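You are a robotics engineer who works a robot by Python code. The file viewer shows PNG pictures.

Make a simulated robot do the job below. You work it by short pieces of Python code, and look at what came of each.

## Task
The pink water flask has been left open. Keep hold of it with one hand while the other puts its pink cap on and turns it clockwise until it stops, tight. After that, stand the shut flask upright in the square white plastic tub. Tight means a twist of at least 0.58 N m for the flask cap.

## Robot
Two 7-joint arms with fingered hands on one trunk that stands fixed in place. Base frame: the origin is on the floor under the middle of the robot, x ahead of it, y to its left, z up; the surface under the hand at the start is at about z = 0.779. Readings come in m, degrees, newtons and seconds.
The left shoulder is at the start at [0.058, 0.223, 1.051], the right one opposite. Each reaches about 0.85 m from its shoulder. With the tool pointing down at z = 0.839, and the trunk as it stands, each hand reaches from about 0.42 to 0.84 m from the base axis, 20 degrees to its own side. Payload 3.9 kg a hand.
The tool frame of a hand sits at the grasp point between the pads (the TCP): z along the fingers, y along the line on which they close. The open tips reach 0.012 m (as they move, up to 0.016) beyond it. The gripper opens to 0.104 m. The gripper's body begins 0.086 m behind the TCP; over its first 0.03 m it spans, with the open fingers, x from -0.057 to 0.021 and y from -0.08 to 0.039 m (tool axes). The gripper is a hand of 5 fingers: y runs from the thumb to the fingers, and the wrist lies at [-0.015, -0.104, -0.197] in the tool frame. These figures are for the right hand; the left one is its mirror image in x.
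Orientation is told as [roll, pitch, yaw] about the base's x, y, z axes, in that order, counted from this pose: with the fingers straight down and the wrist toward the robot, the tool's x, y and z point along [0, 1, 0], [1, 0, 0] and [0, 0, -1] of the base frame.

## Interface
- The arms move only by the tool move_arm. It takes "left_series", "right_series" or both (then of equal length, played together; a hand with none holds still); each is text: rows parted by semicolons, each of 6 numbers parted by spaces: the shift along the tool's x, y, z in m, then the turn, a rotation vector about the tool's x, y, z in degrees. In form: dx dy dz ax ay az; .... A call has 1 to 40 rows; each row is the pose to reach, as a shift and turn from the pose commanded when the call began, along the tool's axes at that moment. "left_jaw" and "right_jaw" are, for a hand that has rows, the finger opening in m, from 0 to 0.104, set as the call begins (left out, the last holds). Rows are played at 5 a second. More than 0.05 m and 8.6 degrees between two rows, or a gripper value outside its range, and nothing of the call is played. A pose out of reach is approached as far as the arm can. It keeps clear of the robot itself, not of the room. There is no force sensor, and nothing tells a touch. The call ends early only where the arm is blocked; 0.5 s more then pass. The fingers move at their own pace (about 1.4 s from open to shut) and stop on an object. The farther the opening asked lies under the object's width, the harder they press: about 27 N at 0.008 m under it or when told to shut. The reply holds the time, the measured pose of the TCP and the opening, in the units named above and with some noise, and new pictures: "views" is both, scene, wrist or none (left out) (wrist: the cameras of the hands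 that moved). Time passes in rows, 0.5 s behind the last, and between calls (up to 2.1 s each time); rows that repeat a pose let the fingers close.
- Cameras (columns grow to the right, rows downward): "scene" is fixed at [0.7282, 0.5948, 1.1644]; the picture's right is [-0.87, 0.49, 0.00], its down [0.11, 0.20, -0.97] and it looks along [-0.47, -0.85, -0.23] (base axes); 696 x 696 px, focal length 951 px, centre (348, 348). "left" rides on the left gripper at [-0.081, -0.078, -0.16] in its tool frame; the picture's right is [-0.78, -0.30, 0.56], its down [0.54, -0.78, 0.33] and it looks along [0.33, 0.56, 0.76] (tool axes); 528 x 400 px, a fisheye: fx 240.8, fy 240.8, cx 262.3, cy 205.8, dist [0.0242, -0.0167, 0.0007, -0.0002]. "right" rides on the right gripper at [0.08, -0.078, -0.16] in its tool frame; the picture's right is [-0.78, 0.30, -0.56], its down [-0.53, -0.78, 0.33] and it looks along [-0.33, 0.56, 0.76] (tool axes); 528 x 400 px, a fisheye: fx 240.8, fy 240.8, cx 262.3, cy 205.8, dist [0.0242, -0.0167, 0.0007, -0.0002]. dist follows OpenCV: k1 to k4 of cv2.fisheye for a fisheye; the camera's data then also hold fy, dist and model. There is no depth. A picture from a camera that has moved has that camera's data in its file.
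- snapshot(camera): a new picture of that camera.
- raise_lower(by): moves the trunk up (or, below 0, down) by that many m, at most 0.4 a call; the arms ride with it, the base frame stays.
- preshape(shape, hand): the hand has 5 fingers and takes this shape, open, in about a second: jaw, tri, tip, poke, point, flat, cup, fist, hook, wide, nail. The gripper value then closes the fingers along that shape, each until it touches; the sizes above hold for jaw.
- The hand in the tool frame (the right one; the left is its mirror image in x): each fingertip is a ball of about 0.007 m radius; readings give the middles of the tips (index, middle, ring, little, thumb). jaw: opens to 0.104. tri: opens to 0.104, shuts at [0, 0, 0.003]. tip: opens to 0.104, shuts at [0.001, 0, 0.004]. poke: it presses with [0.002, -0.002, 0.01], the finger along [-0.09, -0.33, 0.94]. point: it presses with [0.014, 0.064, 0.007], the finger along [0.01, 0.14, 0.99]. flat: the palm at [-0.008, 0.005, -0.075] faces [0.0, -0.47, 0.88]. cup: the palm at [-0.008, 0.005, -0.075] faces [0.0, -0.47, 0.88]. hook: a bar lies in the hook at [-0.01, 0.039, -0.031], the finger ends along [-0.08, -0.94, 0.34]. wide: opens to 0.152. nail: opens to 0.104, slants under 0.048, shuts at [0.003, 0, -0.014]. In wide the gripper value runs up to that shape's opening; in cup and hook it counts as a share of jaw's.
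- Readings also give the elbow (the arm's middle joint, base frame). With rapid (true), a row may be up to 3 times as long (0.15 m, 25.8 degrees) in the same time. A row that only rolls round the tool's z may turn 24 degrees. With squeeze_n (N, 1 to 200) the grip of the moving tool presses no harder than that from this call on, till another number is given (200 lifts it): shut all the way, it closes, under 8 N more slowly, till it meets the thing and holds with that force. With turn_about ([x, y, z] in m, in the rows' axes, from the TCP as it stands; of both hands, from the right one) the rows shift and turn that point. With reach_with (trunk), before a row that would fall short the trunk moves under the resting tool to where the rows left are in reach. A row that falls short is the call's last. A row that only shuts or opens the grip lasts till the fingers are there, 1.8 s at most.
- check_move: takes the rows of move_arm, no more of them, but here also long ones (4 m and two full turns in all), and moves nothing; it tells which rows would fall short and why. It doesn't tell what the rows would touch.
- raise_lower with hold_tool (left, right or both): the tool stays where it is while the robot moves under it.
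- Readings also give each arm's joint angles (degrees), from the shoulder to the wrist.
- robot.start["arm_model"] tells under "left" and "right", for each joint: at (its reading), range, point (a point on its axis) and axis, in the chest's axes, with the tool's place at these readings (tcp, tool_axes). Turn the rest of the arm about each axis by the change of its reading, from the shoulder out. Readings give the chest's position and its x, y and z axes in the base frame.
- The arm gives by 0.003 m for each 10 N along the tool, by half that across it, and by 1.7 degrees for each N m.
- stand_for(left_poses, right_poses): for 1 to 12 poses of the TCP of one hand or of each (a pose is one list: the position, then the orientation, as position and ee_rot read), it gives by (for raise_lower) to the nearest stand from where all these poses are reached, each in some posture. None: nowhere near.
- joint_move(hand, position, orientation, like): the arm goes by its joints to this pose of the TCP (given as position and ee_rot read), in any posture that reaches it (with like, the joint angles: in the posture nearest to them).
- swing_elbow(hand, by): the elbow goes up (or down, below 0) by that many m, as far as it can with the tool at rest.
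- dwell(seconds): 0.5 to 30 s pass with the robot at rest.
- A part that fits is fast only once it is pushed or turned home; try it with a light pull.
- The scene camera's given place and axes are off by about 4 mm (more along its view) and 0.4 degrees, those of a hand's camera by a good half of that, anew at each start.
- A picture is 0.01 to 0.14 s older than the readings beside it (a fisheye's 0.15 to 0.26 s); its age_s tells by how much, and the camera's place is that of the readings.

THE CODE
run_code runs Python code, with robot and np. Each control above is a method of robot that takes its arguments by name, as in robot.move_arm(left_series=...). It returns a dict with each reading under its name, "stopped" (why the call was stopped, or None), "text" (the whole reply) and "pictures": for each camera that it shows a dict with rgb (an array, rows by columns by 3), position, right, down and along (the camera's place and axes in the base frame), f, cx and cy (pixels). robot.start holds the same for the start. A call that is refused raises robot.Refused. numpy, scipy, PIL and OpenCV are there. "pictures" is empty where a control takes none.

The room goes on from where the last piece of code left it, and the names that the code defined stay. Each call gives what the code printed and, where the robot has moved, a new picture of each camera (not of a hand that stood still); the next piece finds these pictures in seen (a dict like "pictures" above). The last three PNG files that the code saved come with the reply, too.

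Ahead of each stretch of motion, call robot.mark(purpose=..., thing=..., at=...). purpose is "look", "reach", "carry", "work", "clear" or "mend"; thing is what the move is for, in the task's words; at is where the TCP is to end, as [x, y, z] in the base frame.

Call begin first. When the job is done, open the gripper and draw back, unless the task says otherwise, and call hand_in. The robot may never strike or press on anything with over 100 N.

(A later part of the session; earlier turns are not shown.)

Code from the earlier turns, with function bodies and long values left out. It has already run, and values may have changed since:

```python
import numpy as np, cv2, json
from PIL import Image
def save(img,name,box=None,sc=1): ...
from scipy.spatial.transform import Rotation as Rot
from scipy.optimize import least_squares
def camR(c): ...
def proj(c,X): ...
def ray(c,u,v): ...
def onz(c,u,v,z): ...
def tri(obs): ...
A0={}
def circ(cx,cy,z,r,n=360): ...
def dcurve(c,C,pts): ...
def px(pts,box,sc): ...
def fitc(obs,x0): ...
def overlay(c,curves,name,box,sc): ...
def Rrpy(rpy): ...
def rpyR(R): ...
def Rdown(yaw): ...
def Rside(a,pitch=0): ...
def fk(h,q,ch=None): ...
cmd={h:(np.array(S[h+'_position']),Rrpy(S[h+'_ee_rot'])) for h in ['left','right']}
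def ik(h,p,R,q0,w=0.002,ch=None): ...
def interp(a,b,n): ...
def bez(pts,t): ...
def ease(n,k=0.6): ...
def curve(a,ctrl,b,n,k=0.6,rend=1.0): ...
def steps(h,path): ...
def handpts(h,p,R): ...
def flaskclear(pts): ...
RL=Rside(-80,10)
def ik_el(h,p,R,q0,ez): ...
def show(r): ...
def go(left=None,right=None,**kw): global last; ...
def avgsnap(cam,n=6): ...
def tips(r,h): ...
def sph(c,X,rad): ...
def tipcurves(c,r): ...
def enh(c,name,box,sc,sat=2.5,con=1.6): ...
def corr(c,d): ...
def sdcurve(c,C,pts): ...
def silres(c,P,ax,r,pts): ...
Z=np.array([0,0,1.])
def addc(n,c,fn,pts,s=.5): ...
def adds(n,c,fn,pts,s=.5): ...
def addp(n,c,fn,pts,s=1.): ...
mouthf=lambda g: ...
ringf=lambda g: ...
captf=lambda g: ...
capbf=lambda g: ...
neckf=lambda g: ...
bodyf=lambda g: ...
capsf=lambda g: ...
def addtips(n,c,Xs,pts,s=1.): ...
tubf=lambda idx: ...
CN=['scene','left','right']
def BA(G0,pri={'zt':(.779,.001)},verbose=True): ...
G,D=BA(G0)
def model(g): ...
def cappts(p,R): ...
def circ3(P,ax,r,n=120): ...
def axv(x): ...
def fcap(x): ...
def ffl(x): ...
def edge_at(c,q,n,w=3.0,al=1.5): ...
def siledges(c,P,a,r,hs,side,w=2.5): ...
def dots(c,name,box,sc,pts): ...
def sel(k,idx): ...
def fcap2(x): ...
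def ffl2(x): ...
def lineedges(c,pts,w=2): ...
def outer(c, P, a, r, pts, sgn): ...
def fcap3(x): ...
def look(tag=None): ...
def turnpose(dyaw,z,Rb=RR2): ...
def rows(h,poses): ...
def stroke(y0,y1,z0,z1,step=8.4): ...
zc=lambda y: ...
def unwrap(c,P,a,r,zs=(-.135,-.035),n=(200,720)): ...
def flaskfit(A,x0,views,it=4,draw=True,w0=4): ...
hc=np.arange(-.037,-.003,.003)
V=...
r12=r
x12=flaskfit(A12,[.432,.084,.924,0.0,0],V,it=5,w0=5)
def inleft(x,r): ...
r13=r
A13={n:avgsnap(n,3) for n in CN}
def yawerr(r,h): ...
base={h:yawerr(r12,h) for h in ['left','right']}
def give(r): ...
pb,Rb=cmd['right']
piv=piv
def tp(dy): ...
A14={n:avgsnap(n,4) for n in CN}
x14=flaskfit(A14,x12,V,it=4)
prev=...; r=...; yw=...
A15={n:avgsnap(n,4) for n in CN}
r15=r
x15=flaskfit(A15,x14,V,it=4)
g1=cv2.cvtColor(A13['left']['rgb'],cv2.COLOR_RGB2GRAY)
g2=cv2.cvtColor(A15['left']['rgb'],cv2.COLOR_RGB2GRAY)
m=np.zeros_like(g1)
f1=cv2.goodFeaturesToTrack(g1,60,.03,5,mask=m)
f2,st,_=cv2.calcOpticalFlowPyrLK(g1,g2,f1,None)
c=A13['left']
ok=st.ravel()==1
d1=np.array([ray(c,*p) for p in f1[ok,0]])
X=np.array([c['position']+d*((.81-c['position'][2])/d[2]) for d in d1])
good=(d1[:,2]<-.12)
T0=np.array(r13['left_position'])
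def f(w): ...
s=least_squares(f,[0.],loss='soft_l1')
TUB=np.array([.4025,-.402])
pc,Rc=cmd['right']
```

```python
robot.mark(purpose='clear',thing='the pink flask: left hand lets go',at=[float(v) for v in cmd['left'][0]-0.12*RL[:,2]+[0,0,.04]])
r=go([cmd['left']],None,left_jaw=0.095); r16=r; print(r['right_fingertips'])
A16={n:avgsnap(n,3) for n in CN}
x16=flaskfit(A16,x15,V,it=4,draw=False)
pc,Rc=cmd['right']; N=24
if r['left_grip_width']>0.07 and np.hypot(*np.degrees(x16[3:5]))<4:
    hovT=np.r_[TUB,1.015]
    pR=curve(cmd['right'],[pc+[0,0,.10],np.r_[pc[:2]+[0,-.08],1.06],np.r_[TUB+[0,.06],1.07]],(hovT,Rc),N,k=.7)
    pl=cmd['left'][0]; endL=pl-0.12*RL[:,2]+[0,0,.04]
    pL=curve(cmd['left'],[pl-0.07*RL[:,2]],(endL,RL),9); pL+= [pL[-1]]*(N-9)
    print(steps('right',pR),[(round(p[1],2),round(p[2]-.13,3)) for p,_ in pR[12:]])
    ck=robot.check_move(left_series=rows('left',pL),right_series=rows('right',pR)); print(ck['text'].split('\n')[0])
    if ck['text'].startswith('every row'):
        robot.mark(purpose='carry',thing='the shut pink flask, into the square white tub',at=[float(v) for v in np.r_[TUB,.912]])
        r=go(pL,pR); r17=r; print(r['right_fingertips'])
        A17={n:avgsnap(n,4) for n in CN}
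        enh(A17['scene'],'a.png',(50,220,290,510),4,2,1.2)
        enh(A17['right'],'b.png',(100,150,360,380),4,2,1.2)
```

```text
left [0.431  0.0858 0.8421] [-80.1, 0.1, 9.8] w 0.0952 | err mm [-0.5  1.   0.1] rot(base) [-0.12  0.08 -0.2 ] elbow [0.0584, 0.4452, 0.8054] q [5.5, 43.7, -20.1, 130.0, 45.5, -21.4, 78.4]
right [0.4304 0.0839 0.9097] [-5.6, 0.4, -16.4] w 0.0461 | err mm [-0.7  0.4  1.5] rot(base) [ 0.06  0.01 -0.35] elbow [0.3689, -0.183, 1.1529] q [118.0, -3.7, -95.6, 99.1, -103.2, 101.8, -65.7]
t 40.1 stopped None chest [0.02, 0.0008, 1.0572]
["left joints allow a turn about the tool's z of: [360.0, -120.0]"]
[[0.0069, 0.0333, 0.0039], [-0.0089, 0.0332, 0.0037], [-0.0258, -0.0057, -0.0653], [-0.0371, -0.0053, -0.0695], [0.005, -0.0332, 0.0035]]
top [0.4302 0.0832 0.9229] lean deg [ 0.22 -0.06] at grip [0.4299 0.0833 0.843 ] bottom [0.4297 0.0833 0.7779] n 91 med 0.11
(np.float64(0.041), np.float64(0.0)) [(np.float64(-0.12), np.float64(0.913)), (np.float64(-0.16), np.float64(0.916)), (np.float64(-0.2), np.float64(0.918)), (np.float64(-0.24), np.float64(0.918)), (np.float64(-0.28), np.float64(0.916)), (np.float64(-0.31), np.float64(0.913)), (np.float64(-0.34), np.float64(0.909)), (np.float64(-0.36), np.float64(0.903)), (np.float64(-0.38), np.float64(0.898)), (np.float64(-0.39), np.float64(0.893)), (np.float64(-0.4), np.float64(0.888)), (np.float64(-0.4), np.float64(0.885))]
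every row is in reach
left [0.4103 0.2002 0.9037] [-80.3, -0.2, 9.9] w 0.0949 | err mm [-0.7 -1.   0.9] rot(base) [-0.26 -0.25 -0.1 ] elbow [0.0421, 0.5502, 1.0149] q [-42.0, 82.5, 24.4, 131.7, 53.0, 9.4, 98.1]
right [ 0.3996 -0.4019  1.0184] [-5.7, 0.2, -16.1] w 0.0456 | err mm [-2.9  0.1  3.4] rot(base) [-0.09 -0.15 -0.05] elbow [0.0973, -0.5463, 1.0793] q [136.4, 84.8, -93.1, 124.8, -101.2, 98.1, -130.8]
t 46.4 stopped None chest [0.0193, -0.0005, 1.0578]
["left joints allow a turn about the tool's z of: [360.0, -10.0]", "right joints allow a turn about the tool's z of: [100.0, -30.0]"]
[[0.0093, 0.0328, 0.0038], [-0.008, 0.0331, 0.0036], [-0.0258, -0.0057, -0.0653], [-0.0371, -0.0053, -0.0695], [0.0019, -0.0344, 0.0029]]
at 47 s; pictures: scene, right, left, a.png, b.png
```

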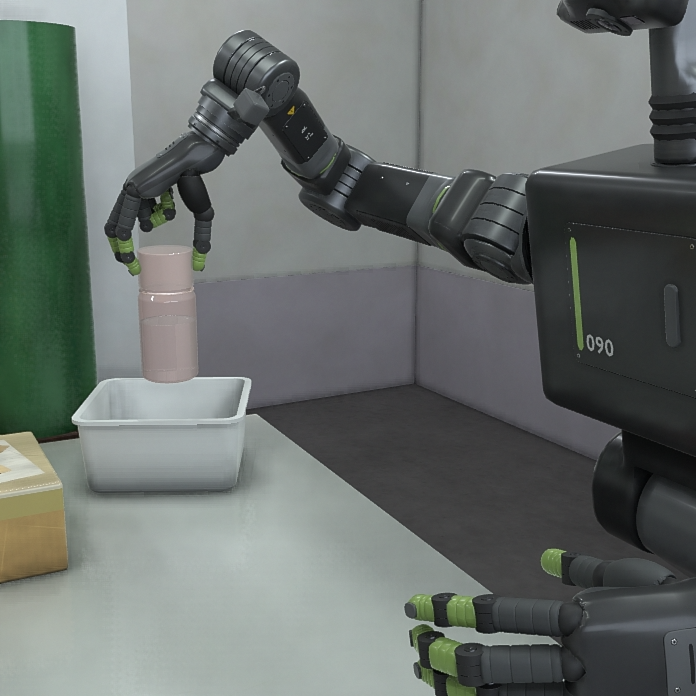

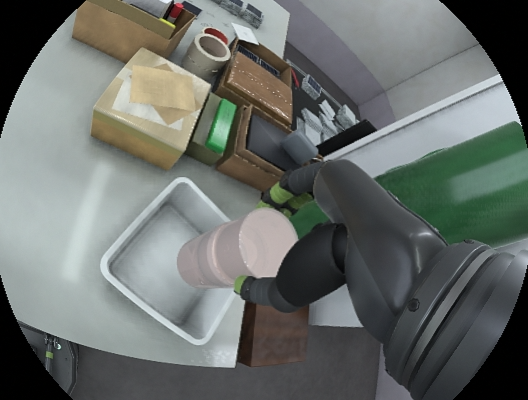

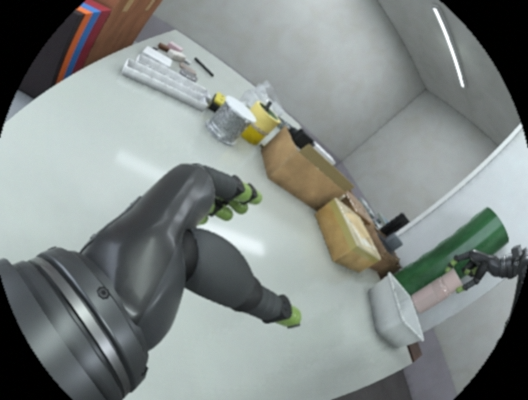

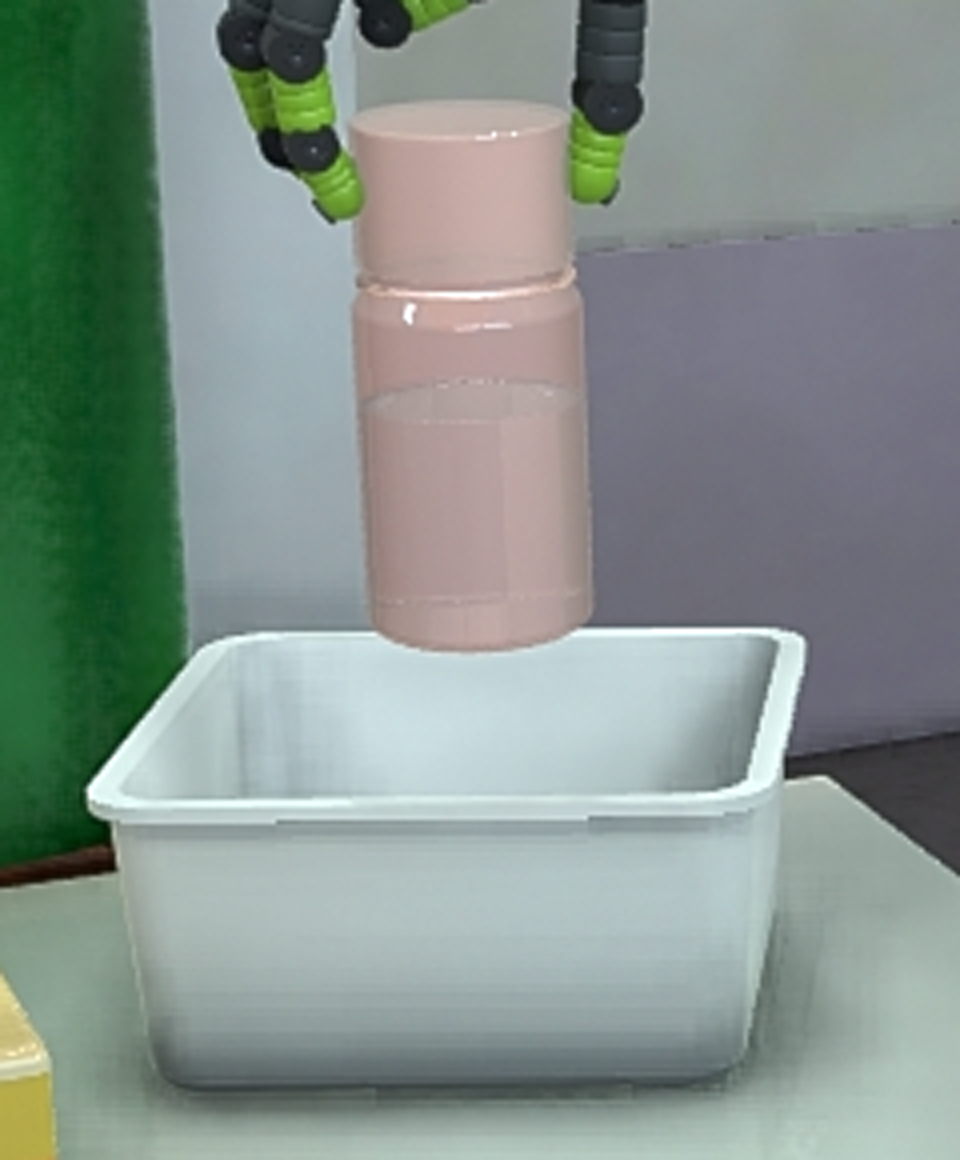

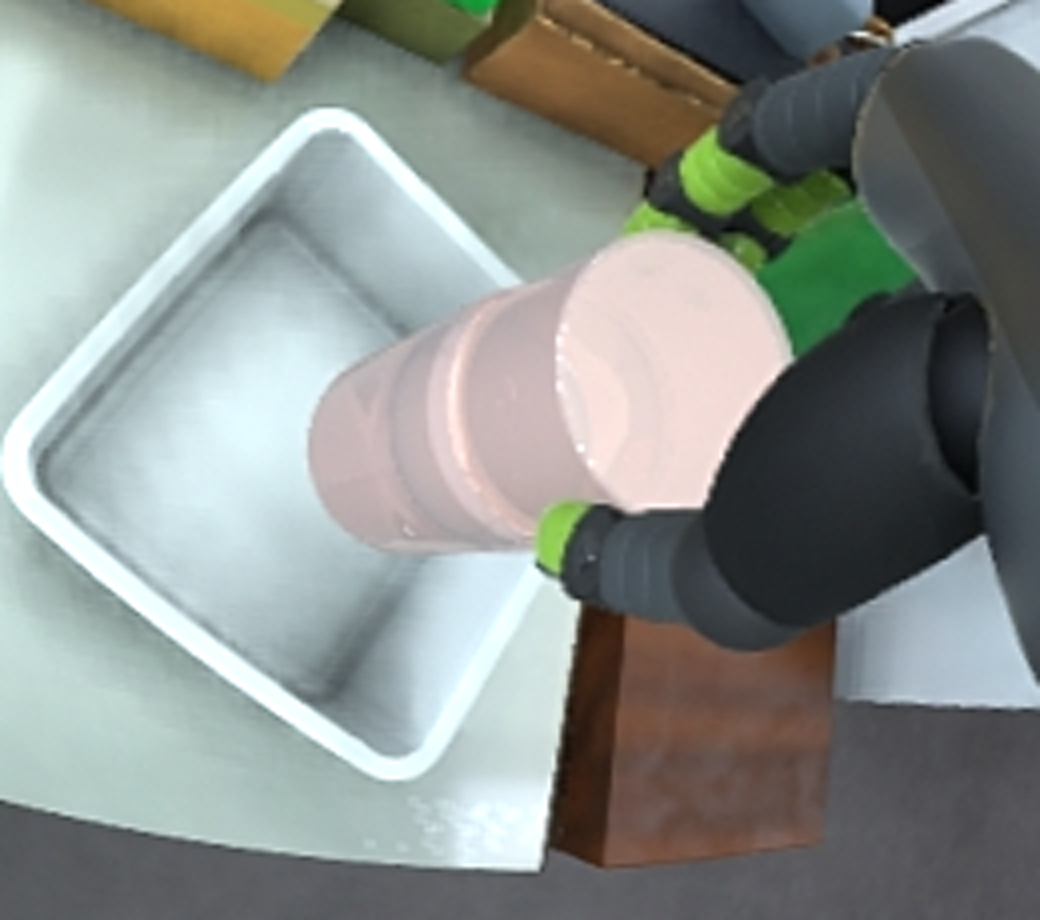

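```python
c=corr(A17['right'],D['right'])
fc=[onz(c,*p,.782) for p in px([(272,210),(45,470),(325,700)],(100,150),4)]
rc_=[onz(c,*p,.865) for p in px([(332,92),(-8,475),(402,795)],(100,150),4)]
print('floor centre',((fc[0]+fc[2])/2).round(3),'rim centre',((rc_[0]+rc_[2])/2).round(3))
Vs={'scene':[(.0297,hc,1),(.0297,hc,-1),(.0314,np.arange(-.13,-.055,.005),1),(.0314,np.arange(-.13,-.055,.005),-1)],
    'right':[(.0314,np.arange(-.13,-.06,.007),1),(.0314,np.arange(-.13,-.06,.007),-1)]}
x17=flaskfit(A17,[.4,-.403,1.031,0,0],Vs,draw=False)
pc,Rc=cmd['right']
if np.linalg.norm((fc[0]+fc[2])[:2]/2-x17[:2])<.02:
    tgt=np.r_[TUB+[.002,0],.9105]
    fr=[.08,.24,.44,.63,.78,.88,.94,.975,1]
    r=go(None,[(pc+(tgt-pc)*t,Rc) for t in fr]); r18=r; print(r['right_fingertips'])
    A18={n:avgsnap(n,4) for n in ['scene','right']}
    enh(A18['scene'],'a.png',(50,280,290,510),4,2,1.2)
    enh(A18['right'],'b.png',(100,150,360,380),4,2,1.2)
```

```text
floor centre [ 0.406 -0.403  0.782] rim centre [ 0.404 -0.399  0.865]
top [ 0.399  -0.4042  1.031 ] lean deg [0.49 0.45] at grip [ 0.3974 -0.4057  0.843 ] bottom [ 0.3978 -0.4053  0.886 ] n 71 med 0.21
left [0.4106 0.2007 0.9032] [-80.3, -0.2, 9.9] w 0.0949 | err mm [-0.4 -0.5  0.4] rot(base) [-0.26 -0.25 -0.1 ] elbow [0.0421, 0.5502, 1.0149] q [-41.9, 82.7, 24.2, 131.5, 53.0, 9.6, 98.0]
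right [ 0.4016 -0.4002  0.9138] [-5.6, 0.2, -16.0] w 0.0456 | err mm [-2.9  1.8  3.3] rot(base) [ 0.   -0.18  0.05] elbow [0.0677, -0.5489, 1.0539] q [123.4, 91.3, -100.0, 132.3, -114.4, 84.3, -125.4]
t 48.7 stopped None chest [0.0189, -0.0005, 1.0578]
["right joints allow a turn about the tool's z of: [310.0, -30.0]"]
[[0.0093, 0.0328, 0.0038], [-0.0073, 0.0345, 0.0042], [-0.0258, -0.0057, -0.0653], [-0.0371, -0.0053, -0.0695], [0.0, -0.0325, 0.0033]]
at 49 s; pictures: scene, right, a.png, b.png
```

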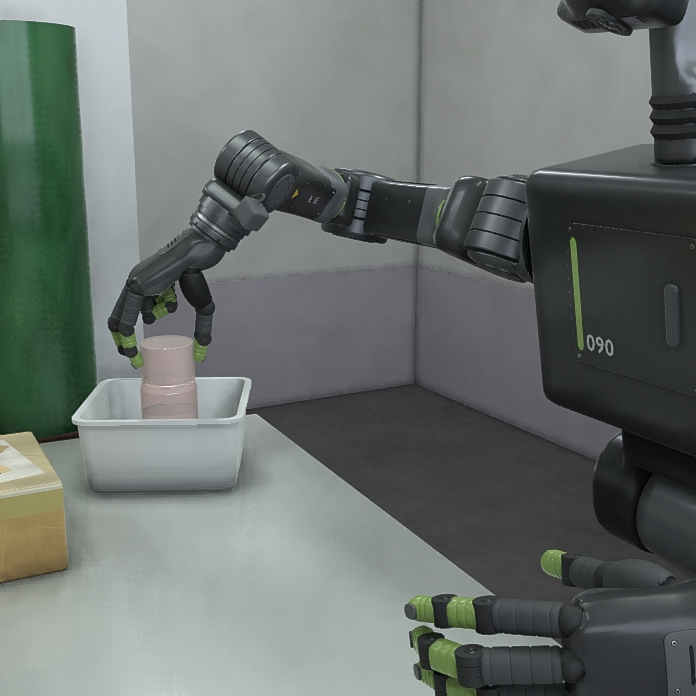

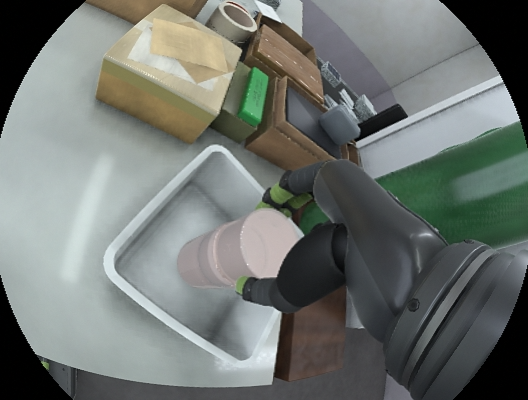

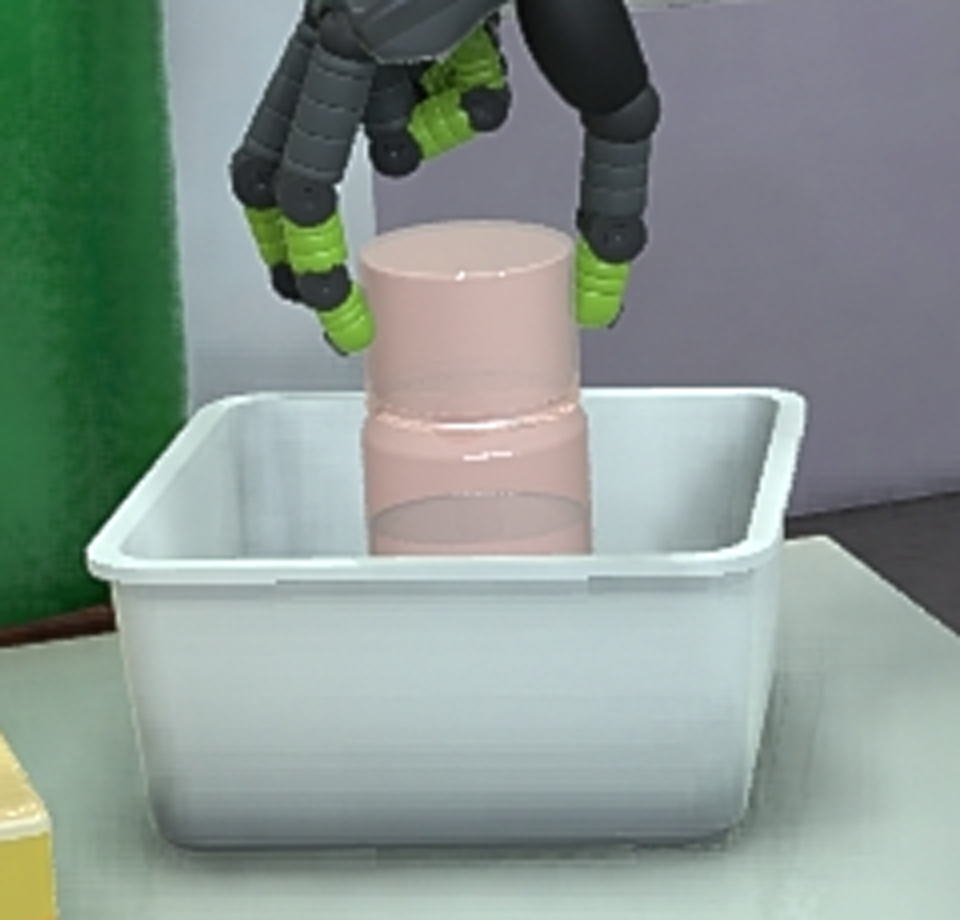

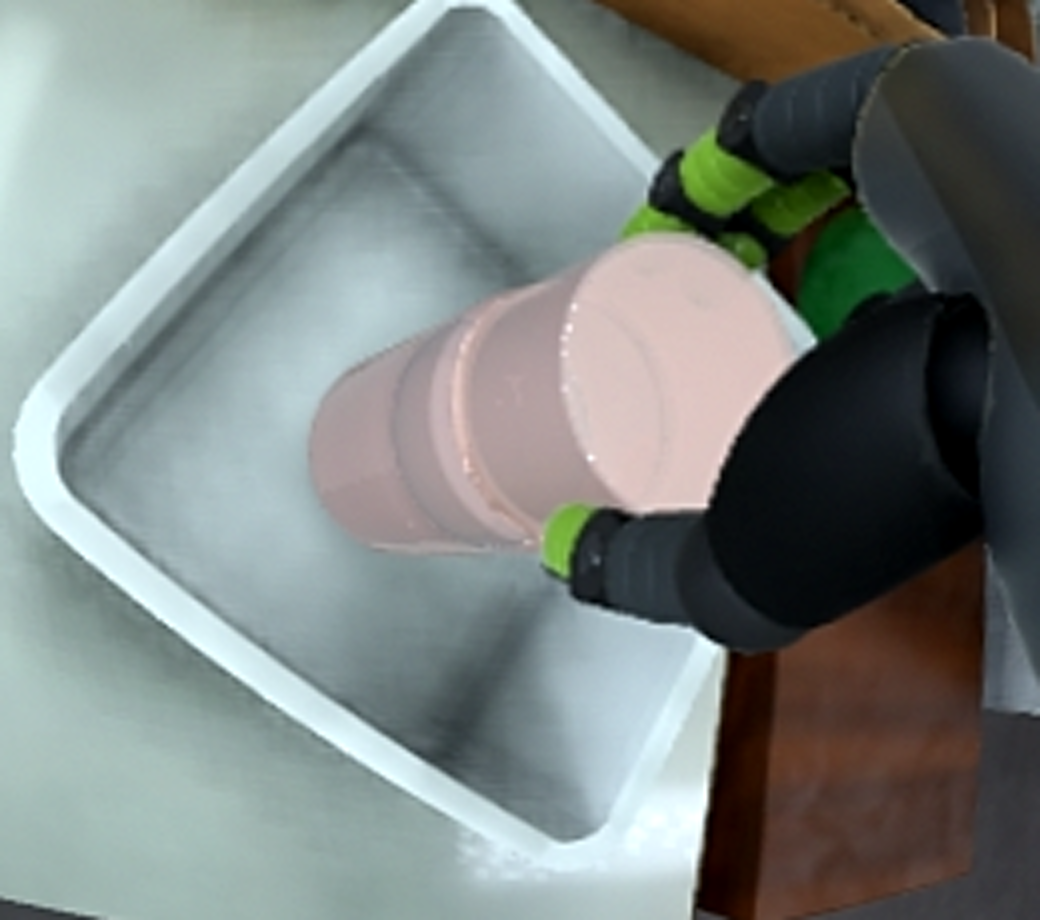

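```python
pc,Rc=cmd['right']
r=go(None,[(pc-[0,0,.002],Rc),(pc-[0,0,.004],Rc)]); r19=r
A19={n:avgsnap(n,4) for n in ['scene','right']}
Vt={'scene':[(.0297,hc,1),(.0297,hc,-1),(.0314,np.arange(-.075,-.055,.003),1),(.0314,np.arange(-.075,-.055,.003),-1)],'right':Vs['right']}
x18=flaskfit(A18,[.401,-.402,.927,0,0],Vt,draw=False); x19=flaskfit(A19,[.401,-.402,.926,0,0],Vt,draw=False)
```

```text
left [0.4091 0.2014 0.9045] [-80.3, -0.2, 9.9] w 0.0949 | err mm [-1.9  0.2  1.7] rot(base) [-0.26 -0.25 -0.1 ] elbow [0.0421, 0.5502, 1.0149] q [-41.9, 82.7, 24.2, 131.5, 53.0, 9.6, 98.1]
right [ 0.4033 -0.4017  0.9128] [-5.7, -0.1, -16.1] w 0.0454 | err mm [-1.2  0.3  6.3] rot(base) [-0.18 -0.44 -0.05] elbow [0.0677, -0.5489, 1.0539] q [123.1, 91.3, -100.0, 132.3, -114.9, 83.9, -125.3]
t 49.6 stopped None chest [0.0172, 0.0002, 1.0583]
["right joints allow a turn about the tool's z of: [310.0, -30.0]"]
top [ 0.4015 -0.4037  0.9281] lean deg [0.4  0.75] at grip [ 0.4009 -0.4049  0.843 ] bottom [ 0.4005 -0.4056  0.7831] n 66 med 0.15
top [ 0.403  -0.4021  0.9282] lean deg [0.78 1.05] at grip [ 0.4018 -0.4037  0.843 ] bottom [ 0.401  -0.4048  0.7832] n 65 med 0.19
at 50 s; pictures: scene
```

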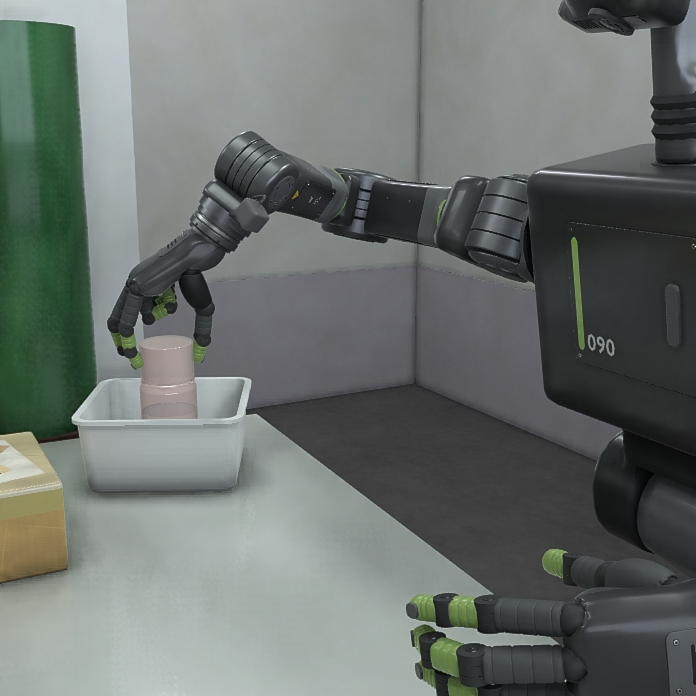

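```python
pc,Rc=cmd['right']
end=pc+[0,.04,.15]
robot.mark(purpose='clear',thing='the shut pink flask in the tub',at=[float(v) for v in end])
pR=[(pc,Rc)]+curve(cmd['right'],[pc+[0,0,.10]],(end,Rc),7,k=.8)
r=go(None,pR,right_jaw=0.095); r20=r
A20={n:avgsnap(n,4) for n in CN}
x20=flaskfit(A20,x19,Vt,draw=False)
enh(A20['scene'],'a.png',(50,280,290,510),4,2,1.2)
enh(A20['right'],'b.png',(100,150,360,380),4,2,1.2)
Image.fromarray(np.hstack([A0['scene']['rgb'][330:696],A20['scene']['rgb'][330:696]])).save('c.png')
```

```text
left [0.4112 0.2016 0.9036] [-80.3, -0.2, 9.9] w 0.0949 | err mm [0.2 0.4 0.8] rot(base) [-0.26 -0.25 -0.1 ] elbow [0.0424, 0.5488, 1.0172] q [-40.9, 82.8, 22.9, 131.3, 53.8, 9.8, 97.2]
right [ 0.4044 -0.3615  1.058 ] [-5.8, 0.2, -16.1] w 0.0968 | err mm [-0.1  0.5  1.5] rot(base) [-0.19 -0.12 -0.05] elbow [0.1347, -0.5363, 1.118] q [138.4, 75.8, -89.7, 122.8, -96.4, 103.4, -124.6]
t 53.2 stopped None chest [0.0178, -0.0003, 1.0597]
["right joints allow a turn about the tool's z of: [100.0, -40.0]"]
top [ 0.3998 -0.4081  0.9274] lean deg [-0.59 -1.11] at grip [ 0.4006 -0.4065  0.843 ] bottom [ 0.4013 -0.4053  0.7824] n 63 med 0.12
at 53 s; pictures: scene, right, a.png, b.png, c.png
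```

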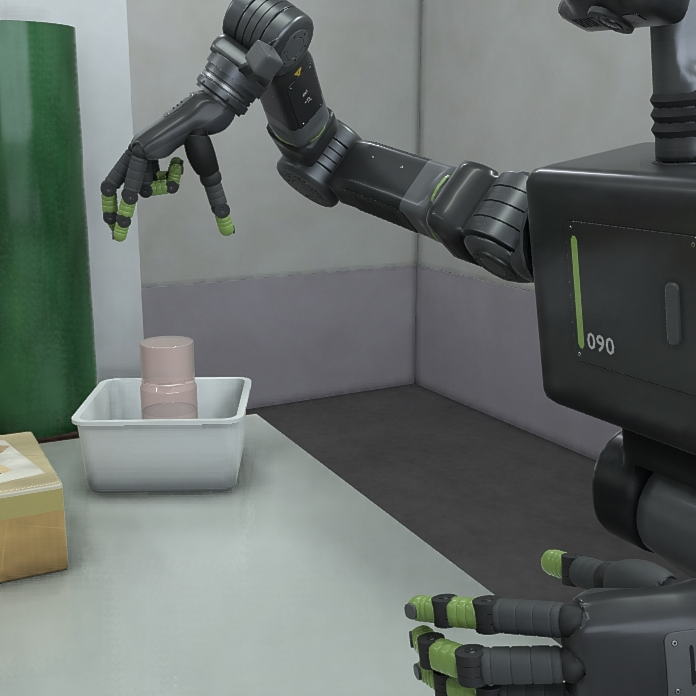

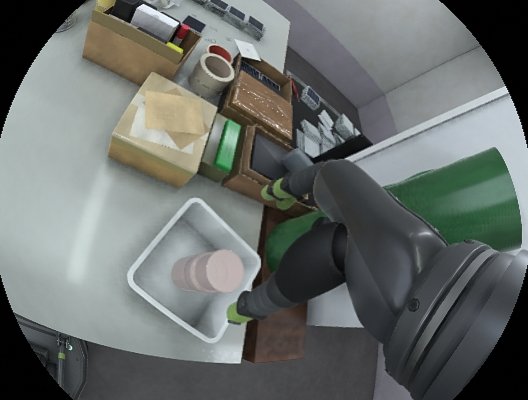

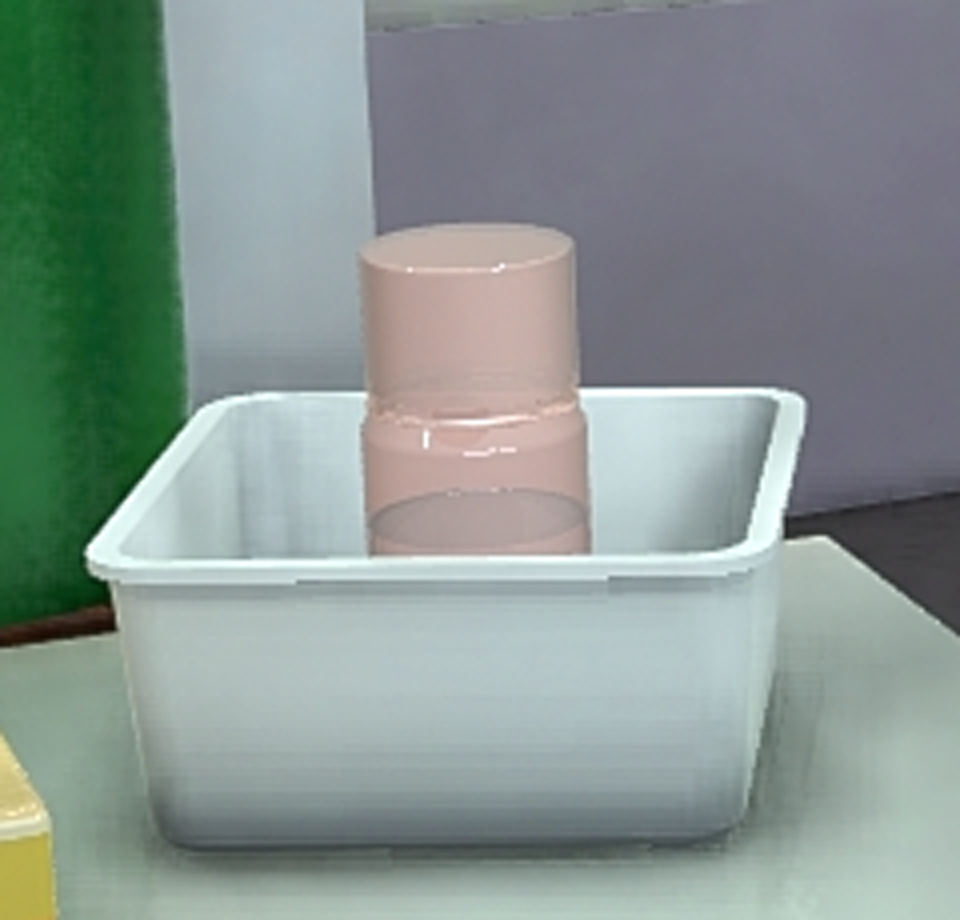

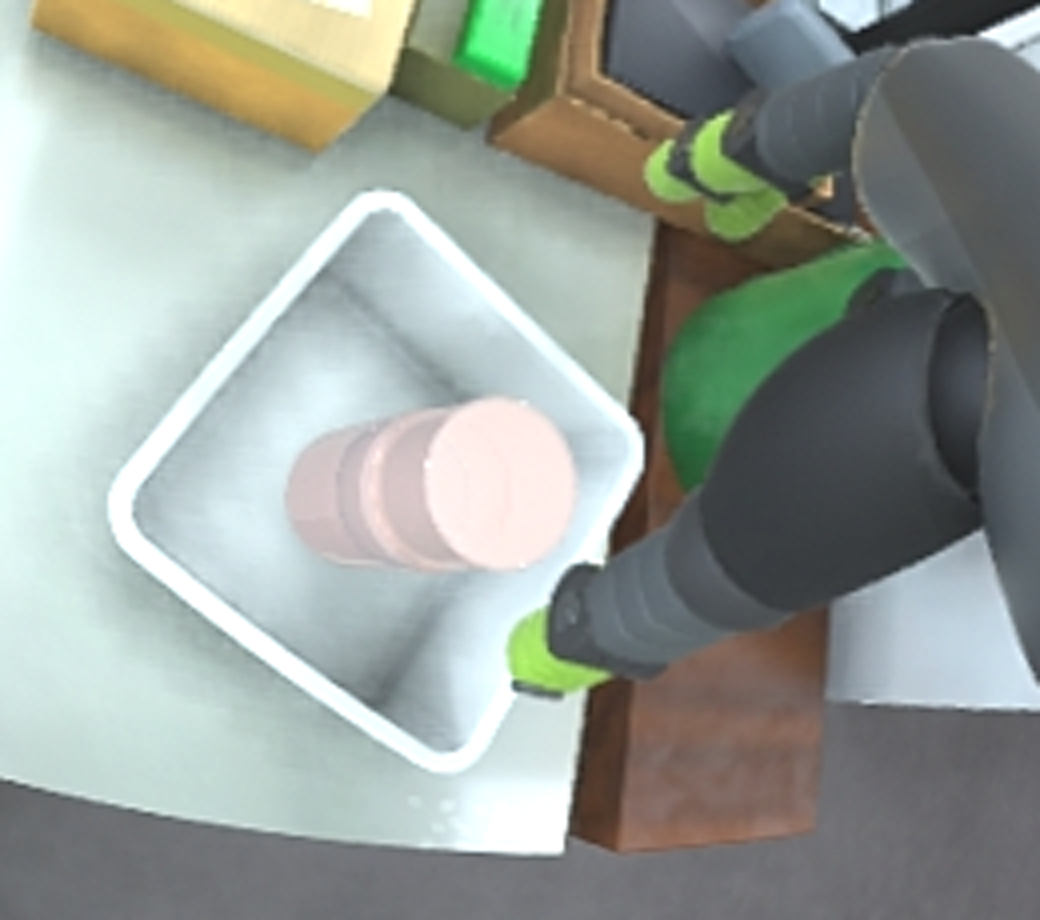

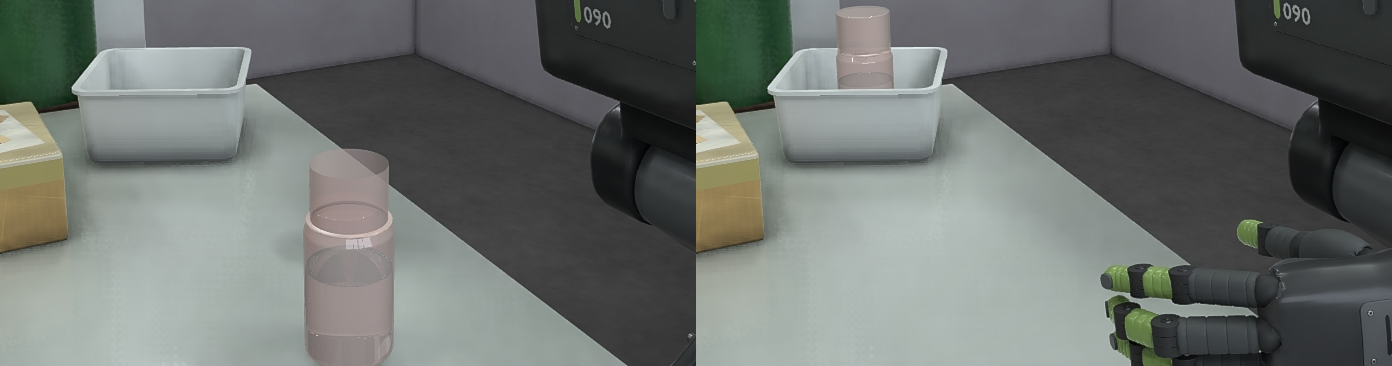

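Request:
hand_in()

```text
Handed in.
```

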